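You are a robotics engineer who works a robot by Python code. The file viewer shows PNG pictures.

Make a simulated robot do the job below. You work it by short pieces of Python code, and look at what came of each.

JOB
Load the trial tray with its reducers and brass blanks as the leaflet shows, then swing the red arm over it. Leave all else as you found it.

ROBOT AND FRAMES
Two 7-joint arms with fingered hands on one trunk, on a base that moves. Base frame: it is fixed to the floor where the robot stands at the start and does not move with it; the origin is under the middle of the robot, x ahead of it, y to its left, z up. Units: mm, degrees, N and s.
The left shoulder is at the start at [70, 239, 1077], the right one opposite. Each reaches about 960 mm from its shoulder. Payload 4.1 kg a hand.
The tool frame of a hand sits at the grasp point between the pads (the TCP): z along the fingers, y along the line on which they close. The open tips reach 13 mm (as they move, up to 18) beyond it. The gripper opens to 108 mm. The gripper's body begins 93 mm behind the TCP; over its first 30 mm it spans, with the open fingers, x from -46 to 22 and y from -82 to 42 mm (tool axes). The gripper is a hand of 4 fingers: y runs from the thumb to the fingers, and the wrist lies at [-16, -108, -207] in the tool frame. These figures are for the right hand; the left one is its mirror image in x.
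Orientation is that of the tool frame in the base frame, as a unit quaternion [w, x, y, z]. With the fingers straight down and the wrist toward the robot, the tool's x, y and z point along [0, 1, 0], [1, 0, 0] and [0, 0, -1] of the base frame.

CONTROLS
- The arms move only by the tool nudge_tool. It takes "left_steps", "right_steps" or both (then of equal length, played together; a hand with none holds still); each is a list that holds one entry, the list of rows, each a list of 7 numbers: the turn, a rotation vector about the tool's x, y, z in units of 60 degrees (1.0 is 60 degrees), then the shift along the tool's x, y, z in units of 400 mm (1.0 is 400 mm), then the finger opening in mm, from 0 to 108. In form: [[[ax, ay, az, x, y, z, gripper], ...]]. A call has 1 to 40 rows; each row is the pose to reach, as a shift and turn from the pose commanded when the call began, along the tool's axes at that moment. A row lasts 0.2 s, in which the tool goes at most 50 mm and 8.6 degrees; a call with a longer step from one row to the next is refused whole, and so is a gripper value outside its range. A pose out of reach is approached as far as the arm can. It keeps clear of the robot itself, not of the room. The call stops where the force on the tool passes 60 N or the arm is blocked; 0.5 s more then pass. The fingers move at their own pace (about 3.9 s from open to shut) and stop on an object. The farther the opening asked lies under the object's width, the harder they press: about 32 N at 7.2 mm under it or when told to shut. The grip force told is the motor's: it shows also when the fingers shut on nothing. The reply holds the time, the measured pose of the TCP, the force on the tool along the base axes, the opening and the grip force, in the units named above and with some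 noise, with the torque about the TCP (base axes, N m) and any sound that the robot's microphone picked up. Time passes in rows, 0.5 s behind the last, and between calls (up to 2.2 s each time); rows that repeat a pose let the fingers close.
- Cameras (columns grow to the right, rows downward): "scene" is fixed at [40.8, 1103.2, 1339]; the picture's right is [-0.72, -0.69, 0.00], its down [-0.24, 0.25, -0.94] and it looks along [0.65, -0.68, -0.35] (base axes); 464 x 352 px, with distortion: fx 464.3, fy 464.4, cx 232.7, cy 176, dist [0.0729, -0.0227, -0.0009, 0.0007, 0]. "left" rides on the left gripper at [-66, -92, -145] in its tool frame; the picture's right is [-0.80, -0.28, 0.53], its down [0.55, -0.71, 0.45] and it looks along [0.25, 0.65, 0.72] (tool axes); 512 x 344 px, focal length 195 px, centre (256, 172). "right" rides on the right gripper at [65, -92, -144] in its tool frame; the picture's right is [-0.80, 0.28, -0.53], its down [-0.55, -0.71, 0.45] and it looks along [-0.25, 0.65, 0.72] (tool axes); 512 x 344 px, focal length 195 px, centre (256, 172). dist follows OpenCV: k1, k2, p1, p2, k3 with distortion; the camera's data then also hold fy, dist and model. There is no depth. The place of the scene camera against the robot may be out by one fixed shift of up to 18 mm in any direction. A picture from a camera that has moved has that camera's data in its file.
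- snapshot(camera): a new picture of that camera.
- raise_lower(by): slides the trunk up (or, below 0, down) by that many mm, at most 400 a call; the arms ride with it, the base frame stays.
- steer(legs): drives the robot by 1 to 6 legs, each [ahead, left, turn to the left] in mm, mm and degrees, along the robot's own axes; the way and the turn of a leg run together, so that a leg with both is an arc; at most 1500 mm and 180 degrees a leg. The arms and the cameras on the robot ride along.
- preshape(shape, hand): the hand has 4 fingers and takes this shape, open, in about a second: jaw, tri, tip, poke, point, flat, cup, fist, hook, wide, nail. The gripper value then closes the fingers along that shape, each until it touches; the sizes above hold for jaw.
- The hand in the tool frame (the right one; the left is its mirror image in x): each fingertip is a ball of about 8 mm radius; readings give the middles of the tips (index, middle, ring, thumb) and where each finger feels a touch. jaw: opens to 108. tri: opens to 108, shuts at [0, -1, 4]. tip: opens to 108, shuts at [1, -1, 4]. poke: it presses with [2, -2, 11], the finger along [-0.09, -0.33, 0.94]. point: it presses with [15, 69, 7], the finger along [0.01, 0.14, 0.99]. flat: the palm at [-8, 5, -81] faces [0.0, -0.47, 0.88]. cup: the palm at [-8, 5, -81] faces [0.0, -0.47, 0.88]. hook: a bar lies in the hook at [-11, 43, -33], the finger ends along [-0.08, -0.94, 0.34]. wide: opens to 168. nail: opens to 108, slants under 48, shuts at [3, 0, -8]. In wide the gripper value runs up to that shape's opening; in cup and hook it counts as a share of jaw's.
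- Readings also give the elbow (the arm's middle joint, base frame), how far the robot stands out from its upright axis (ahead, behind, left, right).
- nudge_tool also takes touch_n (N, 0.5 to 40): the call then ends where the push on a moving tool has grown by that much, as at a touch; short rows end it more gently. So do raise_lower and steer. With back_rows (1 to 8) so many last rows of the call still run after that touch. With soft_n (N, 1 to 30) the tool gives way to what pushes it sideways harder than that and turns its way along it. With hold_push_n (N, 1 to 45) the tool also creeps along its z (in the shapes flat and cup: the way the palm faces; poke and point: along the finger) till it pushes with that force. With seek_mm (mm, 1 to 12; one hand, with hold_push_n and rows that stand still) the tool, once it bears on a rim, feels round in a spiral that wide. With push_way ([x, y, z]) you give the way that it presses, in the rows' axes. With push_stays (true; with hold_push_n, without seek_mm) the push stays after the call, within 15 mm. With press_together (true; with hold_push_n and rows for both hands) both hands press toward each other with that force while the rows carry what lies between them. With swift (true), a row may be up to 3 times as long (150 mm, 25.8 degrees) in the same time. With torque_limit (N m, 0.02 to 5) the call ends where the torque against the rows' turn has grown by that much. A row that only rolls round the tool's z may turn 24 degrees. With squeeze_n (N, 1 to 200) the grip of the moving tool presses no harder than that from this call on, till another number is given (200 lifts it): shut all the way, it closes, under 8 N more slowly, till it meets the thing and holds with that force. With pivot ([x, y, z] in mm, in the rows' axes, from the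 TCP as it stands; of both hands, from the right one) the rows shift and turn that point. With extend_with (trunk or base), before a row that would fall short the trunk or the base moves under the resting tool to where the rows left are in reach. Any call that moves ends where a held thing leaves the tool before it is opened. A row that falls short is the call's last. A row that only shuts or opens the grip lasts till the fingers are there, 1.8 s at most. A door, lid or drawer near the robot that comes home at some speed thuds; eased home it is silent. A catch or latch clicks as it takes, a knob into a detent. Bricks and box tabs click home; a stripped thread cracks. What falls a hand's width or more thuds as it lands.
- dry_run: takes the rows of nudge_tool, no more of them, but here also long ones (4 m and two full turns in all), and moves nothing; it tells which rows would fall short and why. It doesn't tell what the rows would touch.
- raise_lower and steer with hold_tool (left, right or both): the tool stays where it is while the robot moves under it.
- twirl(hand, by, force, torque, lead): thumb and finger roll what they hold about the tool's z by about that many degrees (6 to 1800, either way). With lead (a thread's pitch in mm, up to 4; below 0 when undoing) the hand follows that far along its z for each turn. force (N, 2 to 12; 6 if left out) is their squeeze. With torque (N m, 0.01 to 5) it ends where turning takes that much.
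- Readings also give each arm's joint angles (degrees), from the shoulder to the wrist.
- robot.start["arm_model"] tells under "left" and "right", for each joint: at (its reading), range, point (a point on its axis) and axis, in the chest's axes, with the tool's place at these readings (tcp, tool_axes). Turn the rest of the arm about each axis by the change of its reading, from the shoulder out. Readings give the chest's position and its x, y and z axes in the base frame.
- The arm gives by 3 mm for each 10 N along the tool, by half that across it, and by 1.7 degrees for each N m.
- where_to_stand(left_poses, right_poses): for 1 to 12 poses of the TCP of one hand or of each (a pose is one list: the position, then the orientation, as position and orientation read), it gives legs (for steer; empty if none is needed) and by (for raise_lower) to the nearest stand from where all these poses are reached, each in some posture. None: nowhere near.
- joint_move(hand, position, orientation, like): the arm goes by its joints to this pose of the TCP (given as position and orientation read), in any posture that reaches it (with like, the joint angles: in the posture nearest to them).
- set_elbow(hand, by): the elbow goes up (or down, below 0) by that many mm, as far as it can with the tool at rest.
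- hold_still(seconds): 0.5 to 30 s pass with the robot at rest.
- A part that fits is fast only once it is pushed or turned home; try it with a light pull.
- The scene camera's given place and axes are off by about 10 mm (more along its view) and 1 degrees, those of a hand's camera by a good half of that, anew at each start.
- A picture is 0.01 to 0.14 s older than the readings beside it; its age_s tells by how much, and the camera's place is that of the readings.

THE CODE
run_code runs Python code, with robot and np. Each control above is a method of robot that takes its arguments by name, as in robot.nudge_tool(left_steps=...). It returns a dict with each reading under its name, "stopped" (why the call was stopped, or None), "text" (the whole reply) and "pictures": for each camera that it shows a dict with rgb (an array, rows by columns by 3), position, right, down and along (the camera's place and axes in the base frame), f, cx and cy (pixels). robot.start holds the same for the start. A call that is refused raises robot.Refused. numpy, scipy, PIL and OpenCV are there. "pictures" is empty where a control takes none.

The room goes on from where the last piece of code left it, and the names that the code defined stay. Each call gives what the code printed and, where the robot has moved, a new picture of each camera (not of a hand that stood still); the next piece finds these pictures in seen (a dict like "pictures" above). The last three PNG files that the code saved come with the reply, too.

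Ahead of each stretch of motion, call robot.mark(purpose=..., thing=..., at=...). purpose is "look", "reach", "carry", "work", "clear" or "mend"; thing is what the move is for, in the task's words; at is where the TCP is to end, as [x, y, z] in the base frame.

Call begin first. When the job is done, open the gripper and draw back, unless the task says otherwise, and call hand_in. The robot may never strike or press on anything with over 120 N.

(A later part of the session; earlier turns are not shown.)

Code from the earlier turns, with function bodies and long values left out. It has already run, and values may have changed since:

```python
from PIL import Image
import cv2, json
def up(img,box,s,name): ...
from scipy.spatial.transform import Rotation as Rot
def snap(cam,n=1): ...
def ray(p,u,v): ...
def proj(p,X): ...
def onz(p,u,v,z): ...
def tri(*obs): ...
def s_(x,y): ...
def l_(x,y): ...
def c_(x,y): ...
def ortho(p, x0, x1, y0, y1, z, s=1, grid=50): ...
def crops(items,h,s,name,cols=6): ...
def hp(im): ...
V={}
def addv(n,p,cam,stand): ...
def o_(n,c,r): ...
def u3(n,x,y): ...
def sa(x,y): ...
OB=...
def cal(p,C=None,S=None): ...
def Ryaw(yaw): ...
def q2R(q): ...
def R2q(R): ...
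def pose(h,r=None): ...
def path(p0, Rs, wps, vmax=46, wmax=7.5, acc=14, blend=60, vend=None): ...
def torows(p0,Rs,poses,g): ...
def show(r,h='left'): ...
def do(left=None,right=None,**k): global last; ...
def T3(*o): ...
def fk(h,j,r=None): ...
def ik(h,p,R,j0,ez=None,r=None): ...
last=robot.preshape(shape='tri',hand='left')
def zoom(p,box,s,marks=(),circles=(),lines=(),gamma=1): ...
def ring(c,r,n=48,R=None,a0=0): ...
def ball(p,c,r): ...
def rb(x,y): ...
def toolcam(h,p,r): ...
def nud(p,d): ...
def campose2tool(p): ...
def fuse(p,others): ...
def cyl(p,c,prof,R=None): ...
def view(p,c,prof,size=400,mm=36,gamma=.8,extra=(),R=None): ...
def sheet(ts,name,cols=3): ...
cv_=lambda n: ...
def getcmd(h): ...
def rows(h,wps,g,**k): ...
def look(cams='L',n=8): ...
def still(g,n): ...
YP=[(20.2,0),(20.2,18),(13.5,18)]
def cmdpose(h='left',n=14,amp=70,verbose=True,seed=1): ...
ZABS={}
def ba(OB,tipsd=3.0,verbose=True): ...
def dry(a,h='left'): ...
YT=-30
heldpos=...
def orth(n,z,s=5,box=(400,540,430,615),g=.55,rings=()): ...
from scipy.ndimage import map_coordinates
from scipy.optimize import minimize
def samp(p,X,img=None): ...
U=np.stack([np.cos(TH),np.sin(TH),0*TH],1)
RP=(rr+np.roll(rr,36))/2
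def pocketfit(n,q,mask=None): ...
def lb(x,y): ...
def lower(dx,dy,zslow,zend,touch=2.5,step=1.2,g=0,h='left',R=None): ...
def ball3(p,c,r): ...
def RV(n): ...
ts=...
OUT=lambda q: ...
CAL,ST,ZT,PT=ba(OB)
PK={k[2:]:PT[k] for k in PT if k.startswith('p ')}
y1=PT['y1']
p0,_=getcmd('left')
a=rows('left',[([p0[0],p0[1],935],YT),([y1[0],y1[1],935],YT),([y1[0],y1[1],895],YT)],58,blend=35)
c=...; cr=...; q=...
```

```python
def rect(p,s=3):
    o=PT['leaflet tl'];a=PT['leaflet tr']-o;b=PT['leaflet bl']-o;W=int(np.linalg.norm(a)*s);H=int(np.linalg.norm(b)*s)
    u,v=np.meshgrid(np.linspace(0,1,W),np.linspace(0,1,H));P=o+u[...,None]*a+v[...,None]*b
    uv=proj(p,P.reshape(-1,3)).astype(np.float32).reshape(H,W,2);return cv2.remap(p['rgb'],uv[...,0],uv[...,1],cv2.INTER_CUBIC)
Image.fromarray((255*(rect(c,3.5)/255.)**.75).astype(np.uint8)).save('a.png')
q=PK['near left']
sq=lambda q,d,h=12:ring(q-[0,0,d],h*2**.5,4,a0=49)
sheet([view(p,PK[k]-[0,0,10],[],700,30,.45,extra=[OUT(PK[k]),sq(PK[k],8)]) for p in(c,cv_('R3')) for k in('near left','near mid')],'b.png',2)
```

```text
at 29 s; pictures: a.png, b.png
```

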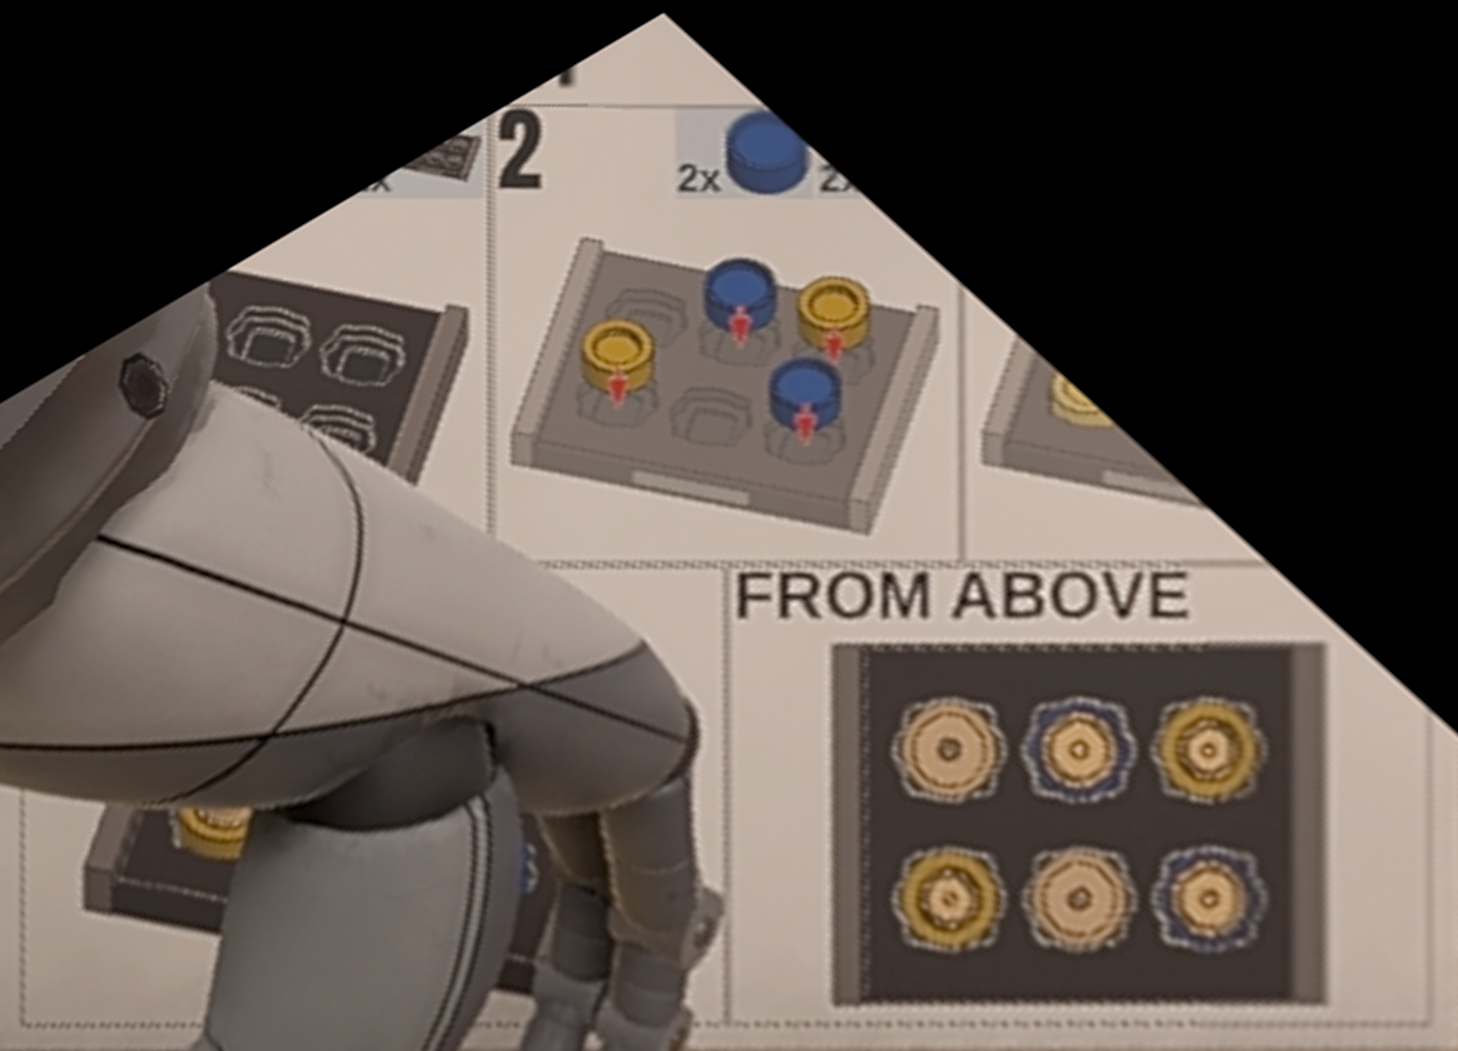

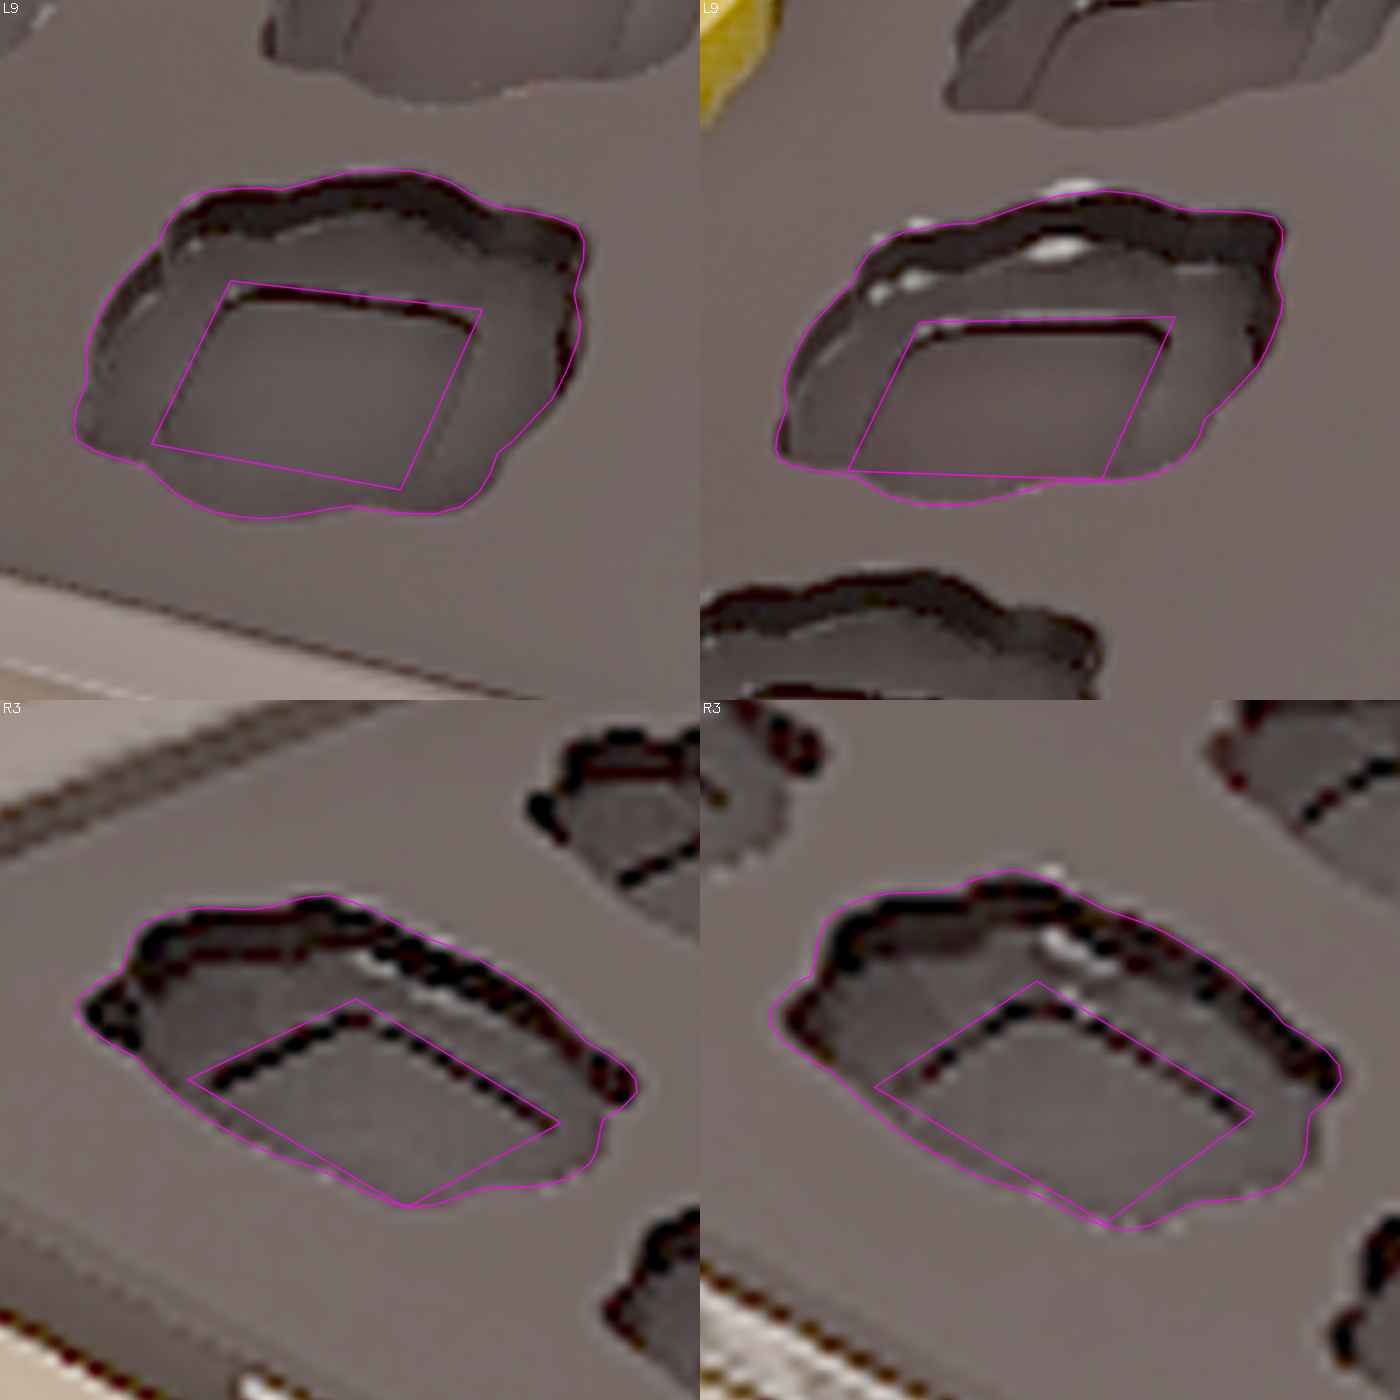

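```python
def circ3(P):
    P=np.array(P)[:,:2];A=2*(P[1:]-P[0]);b=(P[1:]**2).sum(1)-(P[0]**2).sum();c=np.linalg.solve(A,b);return c.round(1),np.linalg.norm(P[0]-c).round(1)
def gripinfo():
    tp=np.array(last['left_fingertips'])[[0,1,3]];print('tip circle',circ3(tp));T=last.get('left_touch')
    ok=T is not None and all(T[i] is not None for i in(0,1,3))
    if ok: print('touch circle',circ3([T[i] for i in(0,1,3)]))
    return ok
r=do(rows('left',[([513.0,702.4,868],YT)],58,acc=8))
r=do(still(0,1),squeeze_n=8)
if gripinfo():
    zg=getcmd('left')[0][2]-ZT
    q=PK['near left'];robot.mark(purpose="carry",thing="second yellow reducer",at=[float(q[0]),float(q[1]),886])
    tg=q[:2]+[-.5,.5]
    a=rows('left',[([513,702.4,925],YT),([*tg,925],YT),([*tg,895],YT)],0,blend=30,acc=12)
    if dry(a):
        r=do(a);gripinfo();c,cr=look('LR');cr=RV(cr['name']);hb=heldpos(c,zg,(.5,.5));print(hb,q)
        sheet([view(p,[*q[:2],hb[2]],YP,700,40,.6,extra=[OUT(x) for x in PK.values()]) for p in(c,cr)],'a.png',2)
```

```text
t 29.9 stop None | p [512.3 702.  868.7] yaw -30.0 z [-0.002  0.003 -1.   ] | F [-0.1, 0.9, -0.2] gap 56.9 grip 0.1
   tips [[-9.7, 35.8, 4.1], [8.3, 36.7, 4.0], [26.4, -7.1, -59.1], [3.5, -36.8, 3.8]] j [52.3, 30.1, -69.9, 118.8, 26.4, -80.0, 63.4] elb [357.0, 1099.9, 1015.6] chest z 1204.0
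    left joints allow a turn about the tool's z of : [230.0, -50.0]
t 31.6 stop None | p [512.4 702.1 868.9] yaw -30.0 z [-0.002  0.003 -1.   ] | F [-0.9, -0.2, 0.4] gap 37.3 grip 6.1
   tips [[-11.1, 24.6, 3.6], [8.6, 23.3, 3.7], [27.6, -6.6, -64.1], [1.3, -27.4, 3.3]] j [52.3, 30.1, -69.9, 118.8, 26.4, -80.0, 63.4] elb [357.0, 1099.9, 1015.6] chest z 1204.0
    left_mean force : [0.04, 0.22, 0.03]
    left_touch : [[-7.0, 19.3, 3.9], [7.2, 19.0, 3.8], None, [1.0, -21.3, 2.9]]
    right_mean force : [0.05, 0.03, -0.04]
    left joints allow a turn about the tool's z of : [230.0, -50.0]
tip circle (array([-2.9, -0.9]), np.float64(26.8))
touch circle (array([-0.3, -0.5]), np.float64(20.9))
cmd left 30 [513.16 702.39 867.73] yaw -30.04 [-0.0009  0.0008 -1.    ] res 0.2
9 every row is in reach
t 33.9 stop None | p [431.  577.2 895.4] yaw -30.0 z [-0.002  0.003 -1.   ] | F [-0.2, 0.8, 0.4] gap 34.5 grip 8.3
   tips [[-9.4, 25.8, 3.5], [8.6, 23.3, 3.7], [26.2, -4.9, -70.4], [1.3, -27.4, 3.3]] j [58.3, 12.0, -75.4, 117.0, 23.7, -93.7, 75.0] elb [377.6, 975.4, 1014.3] chest z 1205.0
    left_touch : [[-7.5, 20.4, 4.1], [7.5, 18.6, 4.2], None, [0.2, -19.8, 4.3]]
    left joints allow a turn about the tool's z of : [250.0, -30.0]
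tip circle (array([-3.9, -0.8]), np.float64(27.1))
touch circle (array([-2.3,  0.6]), np.float64(20.5))
cmd left 30 [431.2  577.59 894.72] yaw -29.97 [ 0.0008  0.0004 -1.    ] res 0.2
L10 cam-derived [431.1 576.8 895.4] fused [431.1 577.2 895.2]
cmd right 15 [ 299.81  268.2  1029.62] yaw -0.18 [ 0.0012 -0.0025 -1.    ] res 0.19
R10 cam-derived [ 300.6  267.8 1029.6] fused [ 300.2  267.4 1029.7]
[431.79229693 577.4247035  877.95147946] [431.63202042 576.95145583 871.98013254]
at 34 s; pictures: scene, left, a.png
```

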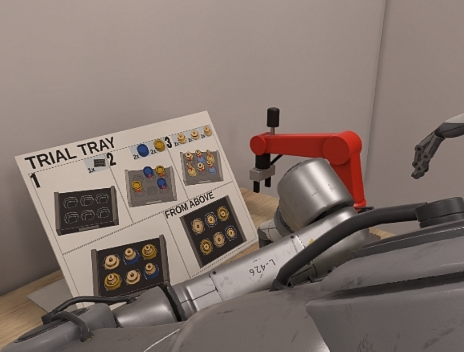

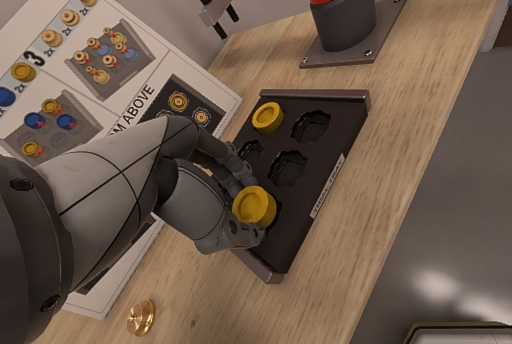

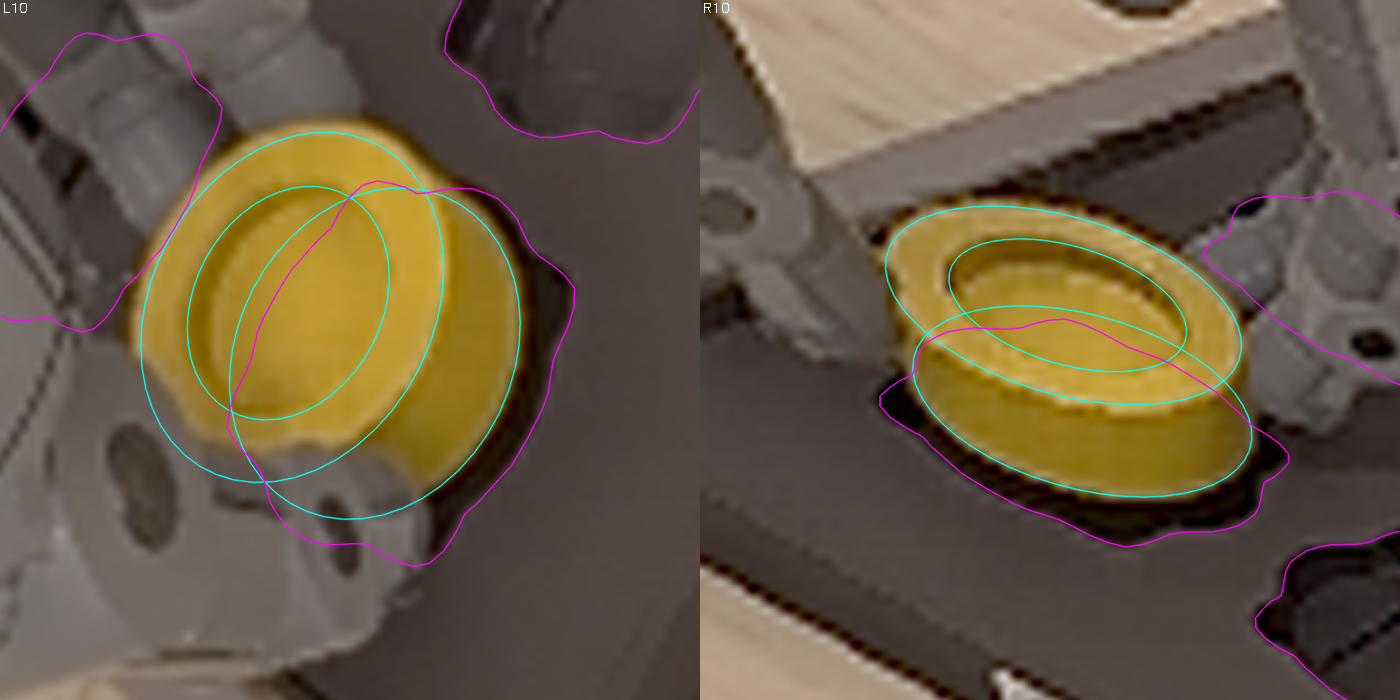

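```python
YP=[(20.7,0),(20.7,18),(13.7,18)]
r=lower(0,0,890.8,886)
if r['stopped'] is None:
    robot.mark(purpose="clear",thing="second yellow reducer",at=[431,577,930])
    r=do(still(50,1))
c,cr=look('LR');cr=RV(cr['name'])
sheet([view(p,q-[0,0,8],YP,700,40,.6,extra=[OUT(q)]) for p in(c,cr)],'a.png',2)
print('blue1',T3(('L2',434.3,184.0),('L0',20+880/6-.5,220+622/6-.5)),onz(cv_('L2'),434.3,184.0,ZT+18))
b1=onz(cv_('L2'),434.3,184.0,ZT+18)-[0,0,18];b2=onz(cv_('R2'),66.3,152.3,ZT+18)-[0,0,18];print(b1,b2)
BP=[(20.7,0),(20.7,18),(17.5,18)]
sheet([view(cv_(n),b,BP,380,40,.7) for b in(b1,b2) for n in('L0','L1','L2','R2')],'b.png',4)
```

```text
t 35.7 stop None | p [431.9 577.3 887.1] yaw -30.0 z [-0.002  0.003 -1.   ] | F [-1.8, -0.1, -0.1] gap 33.6 grip 8.2
   tips [[-10.5, 24.6, 4.0], [8.6, 23.3, 3.7], [26.2, -4.9, -70.4], [1.3, -27.4, 3.3]] j [58.1, 12.3, -76.5, 116.2, 23.2, -92.3, 75.4] elb [376.3, 975.8, 1012.8] chest z 1207.1
    left_touch : [[-8.4, 18.5, 4.9], [5.9, 18.5, 4.4], None, [1.1, -21.2, 3.9]]
    left joints allow a turn about the tool's z of : [240.0, -90.0]
t 37.2 stop None | p [432.1 577.1 887.2] yaw -30.0 z [-0.002  0.003 -1.   ] | F [0.5, -0.4, -1.0] gap 49.0 grip 0.1
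   tips [[-9.0, 31.7, 4.0], [8.4, 33.0, 5.1], [27.4, -8.0, -60.9], [3.0, -33.4, 3.2]] j [58.1, 12.3, -76.5, 116.2, 23.2, -92.3, 75.4] elb [376.3, 975.8, 1012.8] chest z 1207.1
    left_mean force : [-0.18, -0.03, -0.11]
    right_mean force : [0.08, 0.07, 0.03]
    left joints allow a turn about the tool's z of : [240.0, -90.0]
cmd left 30 [431.03 577.14 886.25] yaw -29.94 [ 0.      0.0009 -1.    ] res 0.19
L11 cam-derived [431.5 577.9 887.2] fused [431.5 577.4 886.9]
cmd right 15 [ 299.81  268.2  1029.62] yaw -0.18 [ 0.0012 -0.0025 -1.    ] res 0.19
R11 cam-derived [ 300.7  267.9 1029.8] fused [ 300.2  267.5 1029.7]
blue1 (array([446.7, 983.1, 867.2]), [0.7, 0.7]) [447.04391998 983.56430667 868.49615715]
[447.04391998 983.56430667 850.49615715] [ 717.33641289 1113.81631102  850.49615715]
at 37 s; pictures: scene, left, a.png, b.png
```

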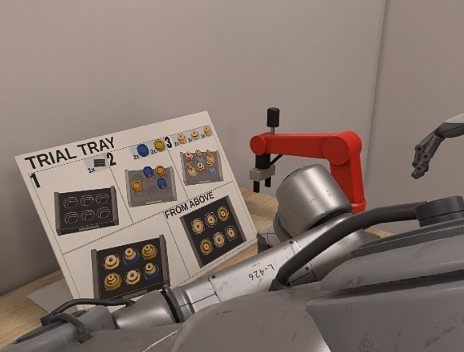

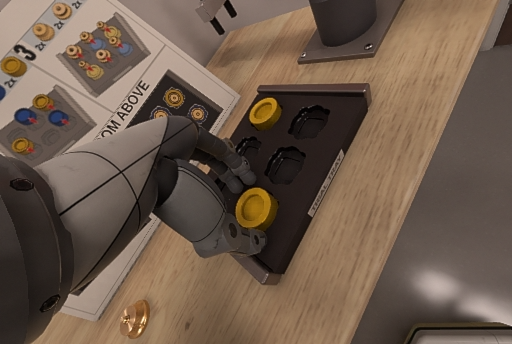

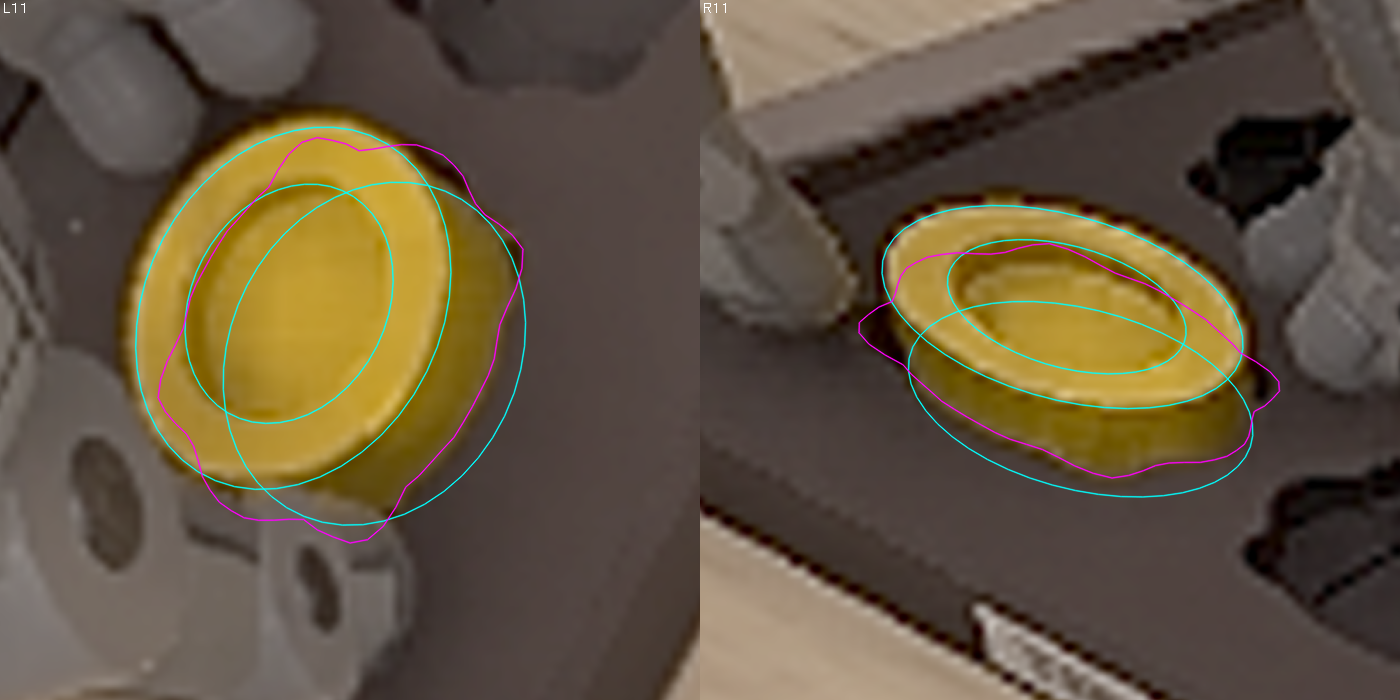

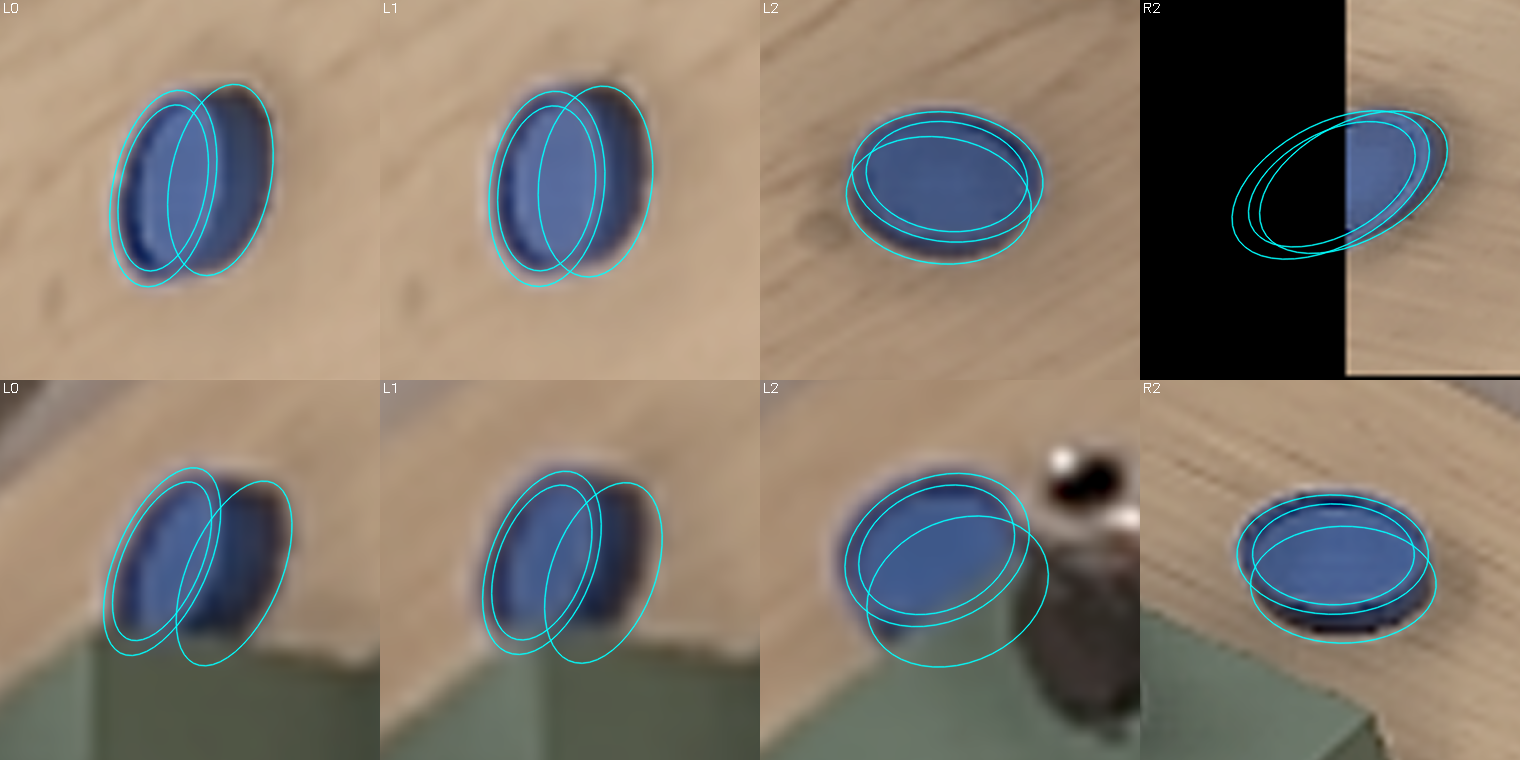

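```python
robot.mark(purpose="reach",thing="blue reducer",at=[447,983.5,868])
p0,_=getcmd('left')
a=rows('left',[([p0[0],p0[1],940],YT),([470,780,945],YT),([447.3,983.5,940],YT),([447.3,983.5,895],YT)],58,blend=35)
for x in a[:2]: x[6]=50.
if dry(a):
    r=do(a);c,cr,cs=look('LRS');cr=RV(cr['name'])
    sheet([view(c,b1,BP,700,36,.6),view(c,b1,[],700,36,.6)],'a.png',2);up(c['rgb'],(0,0,512,344),3,'b.png')
```

```text
14 every row is in reach
t 41.2 stop None | p [445.7 982.4 895. ] yaw -30.0 z [ 0.003  0.002 -1.   ] | F [0.5, 0.0, 0.5] gap 56.9 grip 0.0
   tips [[-9.0, 36.1, 4.6], [9.0, 37.5, 5.2], [26.8, -7.8, -59.8], [3.6, -36.3, 2.8]] j [9.3, 36.7, -14.2, 140.9, 38.2, -92.7, 16.7] elb [125.3, 1206.3, 905.4] chest z 1205.9
    left joints allow a turn about the tool's z of : [240.0, -50.0]
cmd left 28 [446.85 983.86 895.18] yaw -29.97 [ 0.0003  0.0005 -1.    ] res 0.18
L12 cam-derived [447.3 982.4 895.9] fused [446.6 982.9 895.4]
cmd right 15 [ 299.81  268.2  1029.62] yaw -0.18 [ 0.0012 -0.0025 -1.    ] res 0.19
R12 cam-derived [ 300.7  268.3 1029.9] fused [ 300.2  267.8 1029.8]
at 41 s; pictures: scene, left, a.png, b.png
```

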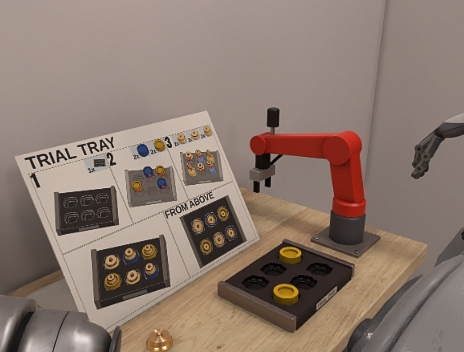

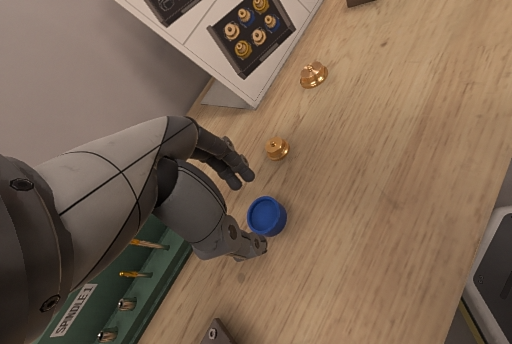

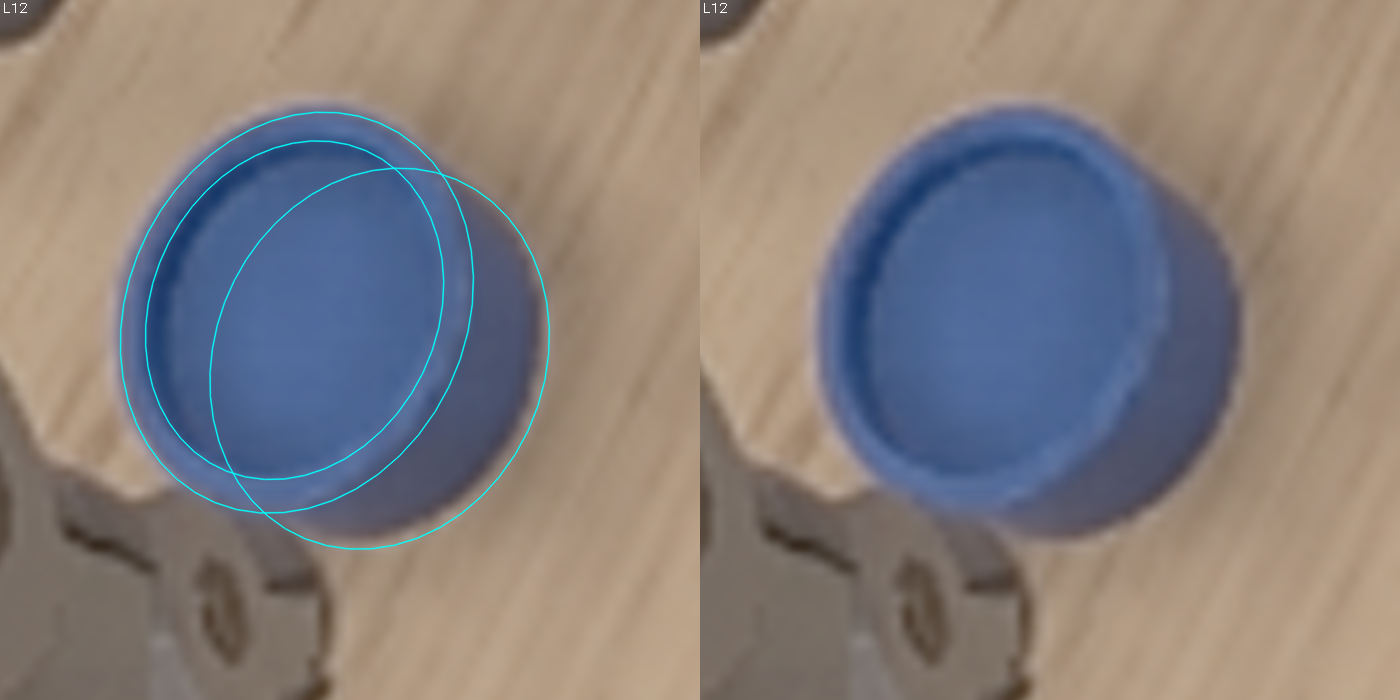

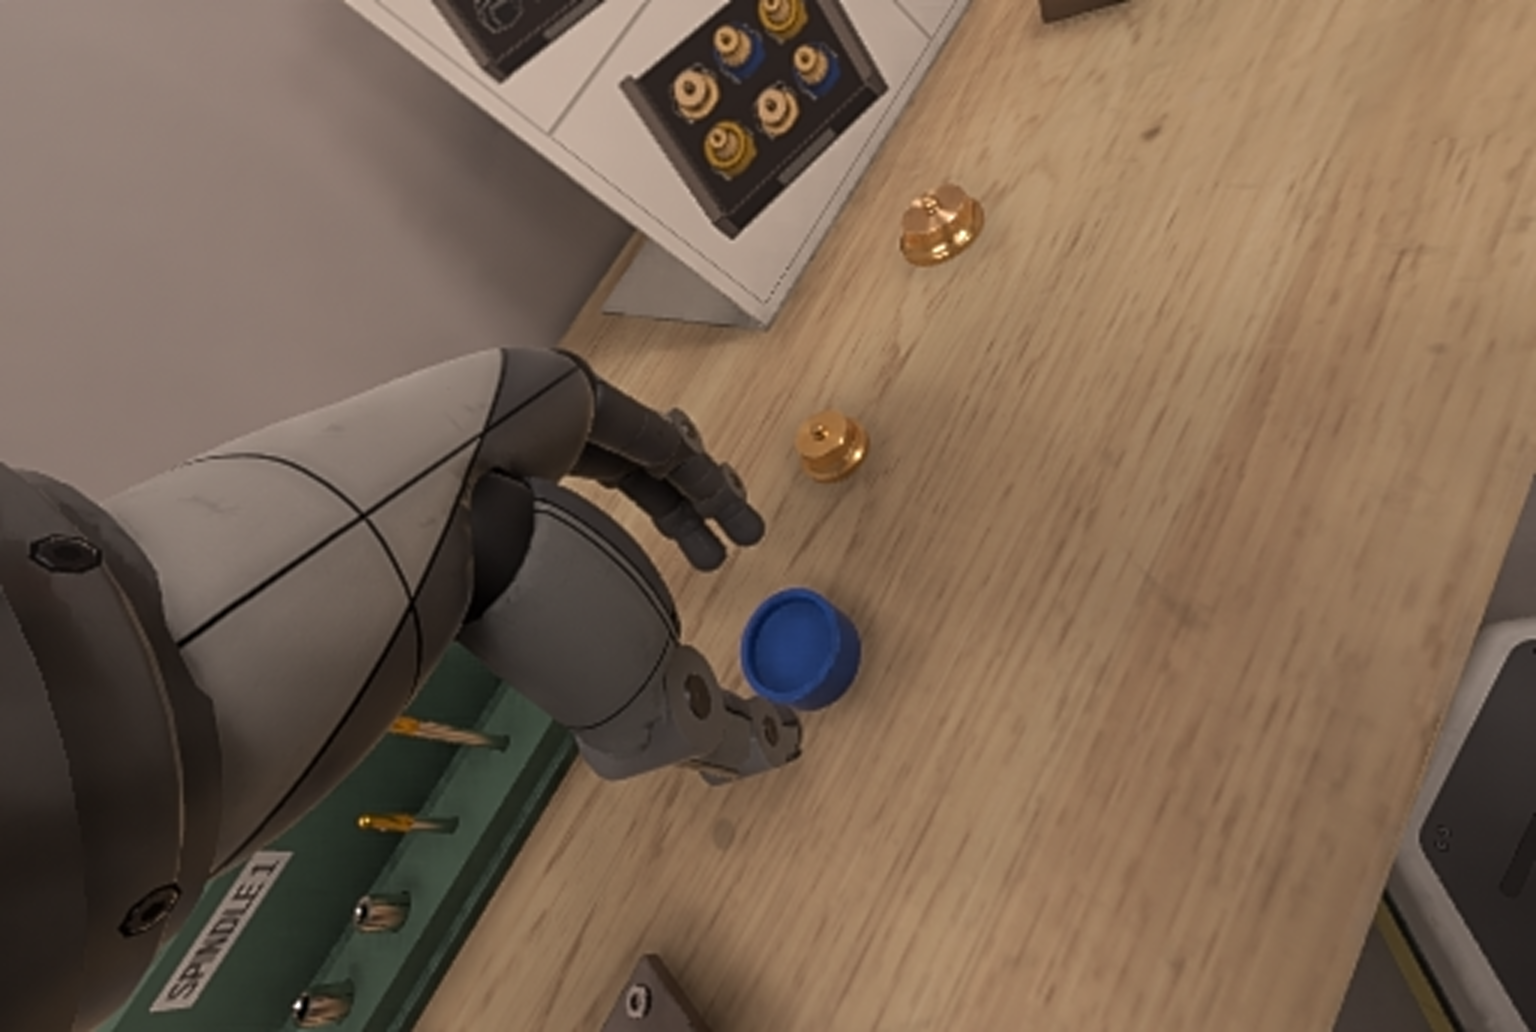

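```python
r=do(rows('left',[([447.8,983.6,868],YT)],58,acc=8))
r=do(still(0,1),squeeze_n=8)
if gripinfo():
    zg=getcmd('left')[0][2]-ZT
    q=PK['far mid'];robot.mark(purpose="carry",thing="blue reducer",at=[float(q[0]),float(q[1]),886])
    last=robot.raise_lower(by=80);show(last)
    tg=q[:2]+[-.5,.5]
    a=rows('left',[([*tg,945],YT),([*tg,899],YT)],0,blend=35,acc=12)
    if dry(a):
        r=do(a);gripinfo();c,cr=look('LR');hb=heldpos(c,zg,(.5,.5));print(hb,q)
        sheet([view(p,[*q[:2],hb[2]],BP,700,60,.6,extra=[OUT(x) for x in PK.values()]) for p in(c,cr)],'a.png',2)
```

```text
t 42.5 stop None | p [446.7 983.1 867.1] yaw -30.2 z [ 0.  0. -1.] | F [-0.1, -0.1, 0.5] gap 56.9 grip 0.0
   tips [[-9.0, 36.1, 4.6], [9.0, 37.5, 5.2], [26.8, -7.8, -59.8], [3.6, -36.3, 2.8]] j [6.8, 35.9, -15.8, 138.4, 35.5, -88.8, 14.3] elb [110.2, 1200.9, 897.8] chest z 1205.9
    left joints allow a turn about the tool's z of : [240.0, -80.0]
t 44.2 stop None | p [446.8 983.1 866.6] yaw -30.2 z [ 0.002  0.001 -1.   ] | F [0.7, 0.6, 0.3] gap 35.1 grip 8.5
   tips [[-8.8, 24.5, 3.1], [10.1, 22.8, 3.8], [27.1, -8.3, -65.5], [1.6, -26.2, 3.6]] j [6.7, 35.8, -15.8, 138.3, 35.4, -88.7, 14.3] elb [110.2, 1200.9, 897.8] chest z 1205.9
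    left_mean force : [-0.14, -0.04, 0.24]
    left_touch : [[-8.8, 20.5, 3.4], [6.6, 17.9, 3.5], None, [2.2, -19.6, 3.2]]
    right_mean force : [-0.15, 0.1, -0.04]
    left joints allow a turn about the tool's z of : [240.0, -80.0]
tip circle (array([-1.5, -0.4]), np.float64(26.0))
touch circle (array([-4.3,  0.2]), np.float64(20.8))
cmd left 28 [448.34 983.06 867.59] yaw -30.00 [-0.0008 -0.0002 -1.    ] res 0.17
t 45.7 stop None | p [447.9 982.6 946.6] yaw -30.2 z [ 0.  0. -1.] | F [0.0, 0.5, -0.7] gap 34.3 grip 7.8
   tips [[-8.8, 24.5, 3.1], [9.1, 23.2, 3.9], [27.5, -4.1, -71.1], [1.6, -26.2, 3.6]] j [6.7, 35.6, -15.8, 138.3, 35.3, -88.8, 14.1] elb [109.7, 1196.4, 974.5] chest z 1286.3
    left_touch : [[-8.8, 18.8, 4.3], [6.2, 18.4, 3.3], None, [0.9, -20.4, 4.0]]
cmd left 28 [447.98 983.79 947.55] yaw -30.06 [ 0.0002 -0.0021 -1.    ] res 0.21
15 every row is in reach
t 50.0 stop None | p [498.9 525.3 898.3] yaw -30.2 z [ 0.002  0.001 -1.   ] | F [0.2, -0.1, -0.2] gap 34.1 grip 8.2
   tips [[-8.8, 24.5, 3.1], [9.1, 23.2, 3.9], [27.5, -4.1, -71.1], [1.9, -27.8, 2.7]] j [48.1, 0.3, -68.0, 91.3, 13.7, -80.7, 57.7] elb [320.0, 917.1, 1032.8] chest z 1285.9
    left_touch : [[-8.9, 18.8, 4.4], [6.4, 18.5, 4.6], None, [1.8, -20.1, 3.5]]
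    left joints allow a turn about the tool's z of : [120.0, -40.0]
tip circle (array([-1.7, -1.3]), np.float64(26.8))
touch circle (array([-1.6, -0.1]), np.float64(20.3))
cmd left 30 [499.49 526.32 898.  ] yaw -29.97 [-0.0004  0.0013 -1.    ] res 0.19
L13 cam-derived [498.6 525.3 897.3] fused [499.  525.7 897.9]
cmd right 15 [ 299.81  268.2  1109.62] yaw -0.18 [ 0.0012 -0.0025 -1.    ] res 0.19
R13 cam-derived [ 300.3  267.2 1111.3] fused [ 300.2  267.4 1109.9]
[499.68921997 525.85369468 880.7698726 ] [499.59451706 525.93775026 872.43987316]
at 50 s; pictures: scene, right, left, a.png
```

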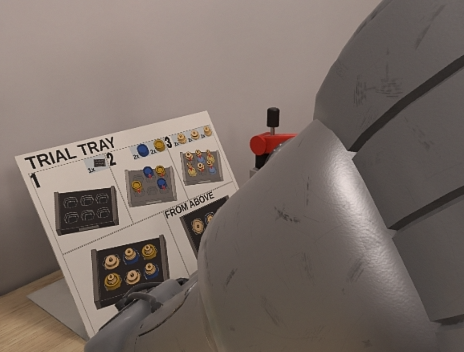

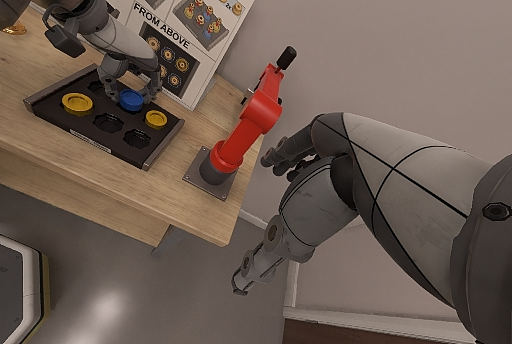

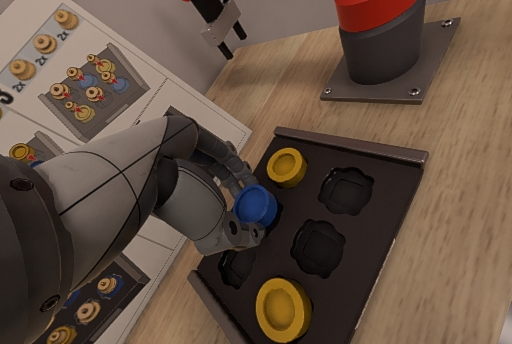

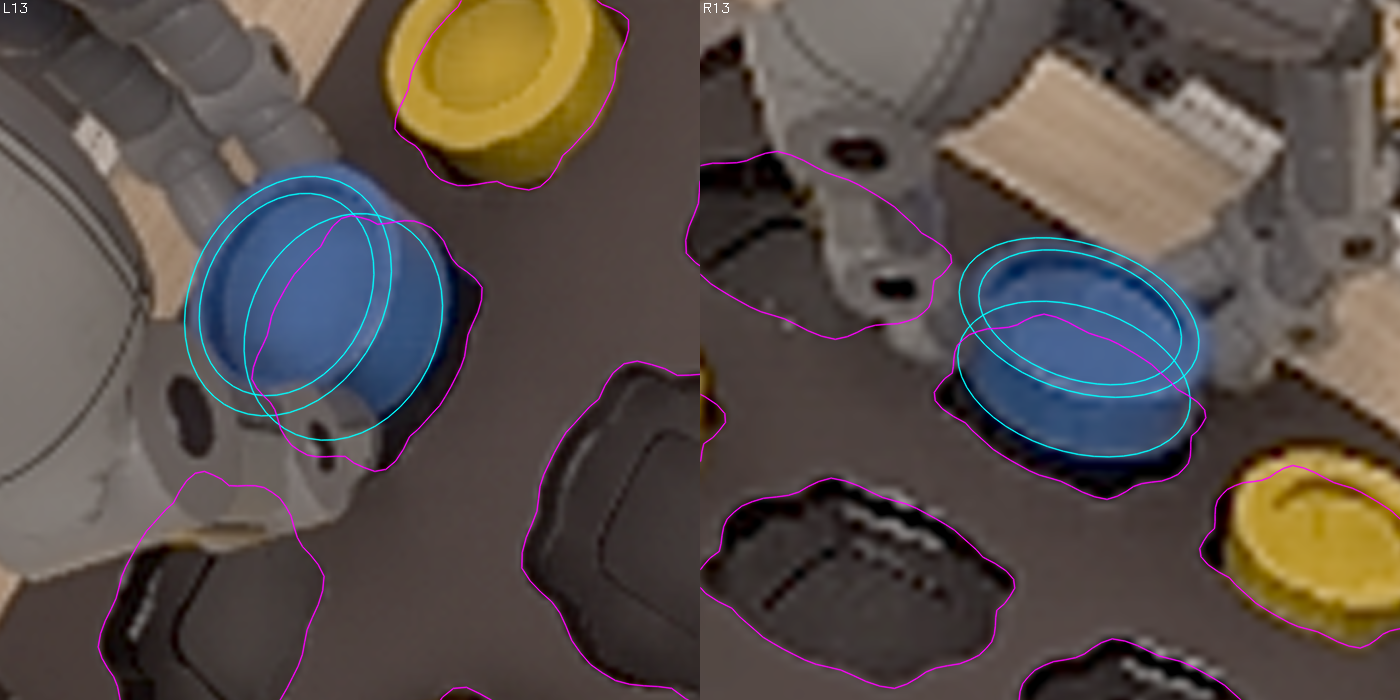

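```python
def edgescore(p,c,prof,e=.7,R=None):
    # prof entries (r,z,part): part 'all' or 'near' (half that faces the camera)
    tot=0;im=p.setdefault('_f',[p['rgb'][...,k].astype(float) for k in range(3)])
    d=p['position']-c;d=d[:2]/np.linalg.norm(d[:2])
    for r,z,part in prof:
        u=U if part=='all' else U[U[:,:2]@d>0]
        uv=proj(p,c+[0,0,z]+u*r);t=proj(p,c+[0,0,z]+u*r+np.cross([0,0,1],u)*.1)-uv;t/=np.linalg.norm(t,axis=1)[:,None];nn=t[:,::-1]*[1,-1]
        a=uv+nn*e;b=uv-nn*e
        g=np.sqrt(sum((map_coordinates(ch,[a[:,1],a[:,0]],order=1,mode='nearest')-map_coordinates(ch,[b[:,1],b[:,0]],order=1,mode='nearest'))**2 for ch in im))
        tot+=np.log1p(g/6).sum()
    return tot
def fitxy(p,c,prof,rng=4):
    p=dict(p);p.pop('_f',None);c=np.array(c,float);sc=lambda d:-edgescore(p,c+[d[0],d[1],0],prof)
    d=min([(a,b) for a in np.arange(-rng,rng+.1,.5) for b in np.arange(-rng,rng+.1,.5)],key=sc)
    s=minimize(sc,d,method='Nelder-Mead',options={'initial_simplex':np.array(d)+[[0,0],[.3,0],[0,.3]],'xatol':.02});return s.x
BE=[(20.7,18,'all'),(17.3,18,'all'),(20.7,0.3,'near')];YE=[(20.7,18,'all'),(13.7,18,'all'),(20.7,0.3,'near')]
ts=[]
for p in(c,cr):
    d=fitxy(p,[*q[:2],hb[2]],BE);print(p['name'],'part',d.round(2),'pockets',[pocketfit(p['name'],PK[k])[0].round(2) for k in('near mid','near right')])
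    ts.append(view(p,[*(q[:2]+d),hb[2]],BP,700,36,.6))
sheet(ts,'a.png',2)
for n,p in(('L10',cv_('L10')),('R10',RV('R10'))): print(n,fitxy(p,[*PK['near left'][:2],877.95],YE).round(2))
```

```text
L13 part [ 0.29 -2.69] pockets [array([-0.19,  0.09]), array([-0.13,  0.08])]
R13 part [ 0.72 -1.68] pockets [array([-0.08, -0.03]), array([ 0.26, -0.09])]
L10 [ 0.61 -0.46]
R10 [-0.1  -0.12]
at 50 s; pictures: a.png
```

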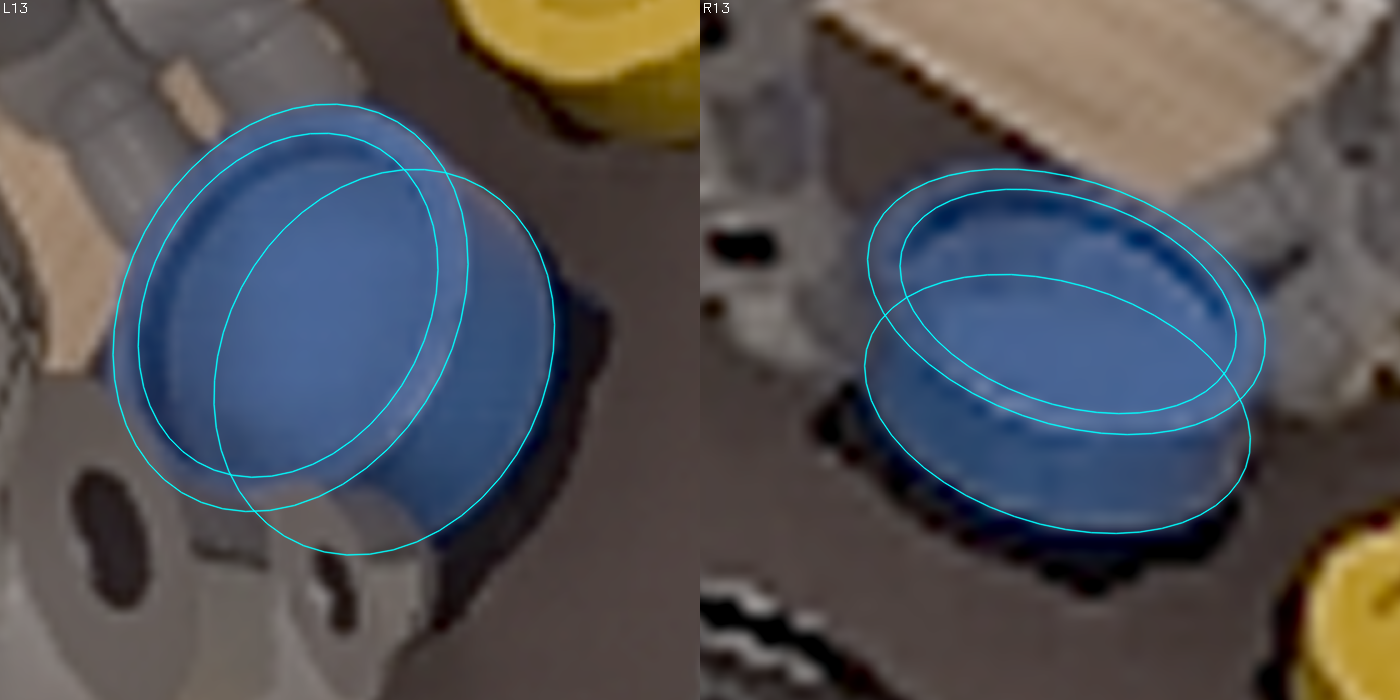

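```python
r=lower(-.3,2.2,890.8,886)
if r['stopped'] is None:
    robot.mark(purpose="clear",thing="blue reducer",at=[499,528,930])
    r=do(still(50,1))
c,cr=look('LR')
ts=[]
for p in(c,cr):
    for k,E,P in(('far mid',BE,BP),('far right',YE,YP),('near left',YE,YP)):
        d=fitxy(p,PK[k]-[0,0,8],E[:2]);print(p['name'],k,d.round(2));ts.append(view(p,PK[k]-[0,0,8],P[1:],500,36,.6,extra=[OUT(PK[k])]))
sheet(ts,'a.png',3)
# rack surroundings of the far blue reducer
h2=np.array([628,1104,0.]);b2=np.array([718,1115,ZT])
ex=[ring(h2+[0,0,972],13),ring(h2+[0,0,935],23),ring(h2+[0,0,920],23),ring([620,1221,1021],3),ring([620,1221,985],17),ring([620,1221,920],23)]
sheet([view(cv_(n),b2,BP,750,150,.7,extra=ex) for n in('L2','R2','L1','L3')],'b.png',2)
```

```text
t 51.7 stop None | p [498.1 529.2 886.5] yaw -30.2 z [ 0.002  0.001 -1.   ] | F [-0.3, 0.0, -1.1] gap 34.1 grip 7.8
   tips [[-8.8, 24.5, 3.1], [9.1, 23.2, 3.9], [27.5, -4.1, -71.1], [1.9, -27.8, 2.7]] j [47.2, 0.7, -68.6, 90.7, 13.0, -79.4, 57.7] elb [316.3, 919.6, 1029.1] chest z 1285.9
    left_touch : [[-7.5, 18.6, 3.4], [6.0, 17.1, 3.9], None, [1.0, -20.2, 2.6]]
    left joints allow a turn about the tool's z of : [120.0, -40.0]
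t 53.1 stop None | p [498.5 528.9 886.4] yaw -30.2 z [ 0.002  0.001 -1.   ] | F [-0.6, -0.2, -0.6] gap 48.5 grip 0.1
   tips [[-10.7, 32.0, 5.5], [8.5, 32.0, 4.4], [26.5, -7.1, -60.3], [3.0, -32.7, 2.8]] j [47.2, 0.7, -68.6, 90.6, 13.0, -79.4, 57.7] elb [320.1, 919.3, 1028.2] chest z 1285.9
    left_mean force : [0.15, -0.12, 0.13]
    right_mean force : [-0.03, -0.11, -0.03]
    left joints allow a turn about the tool's z of : [120.0, -40.0]
cmd left 30 [499.22 529.21 886.47] yaw -29.99 [-0.0007  0.001  -1.    ] res 0.17
L14 cam-derived [499.3 527.9 886.6] fused [499.  528.7 886.5]
cmd right 15 [ 299.81  268.2  1109.62] yaw -0.18 [ 0.0012 -0.0025 -1.    ] res 0.19
R14 cam-derived [ 300.3  267.2 1111.3] fused [ 300.2  267.4 1109.9]
L14 far mid [-0.78  1.03]
L14 far right [ 0.79 -1.54]
L14 near left [ 0.81 -0.05]
R14 far mid [-0.86  1.07]
R14 far right [ 1.29 -1.74]
R14 near left [ 1.35 -0.27]
at 53 s; pictures: scene, left, a.png, b.png
```

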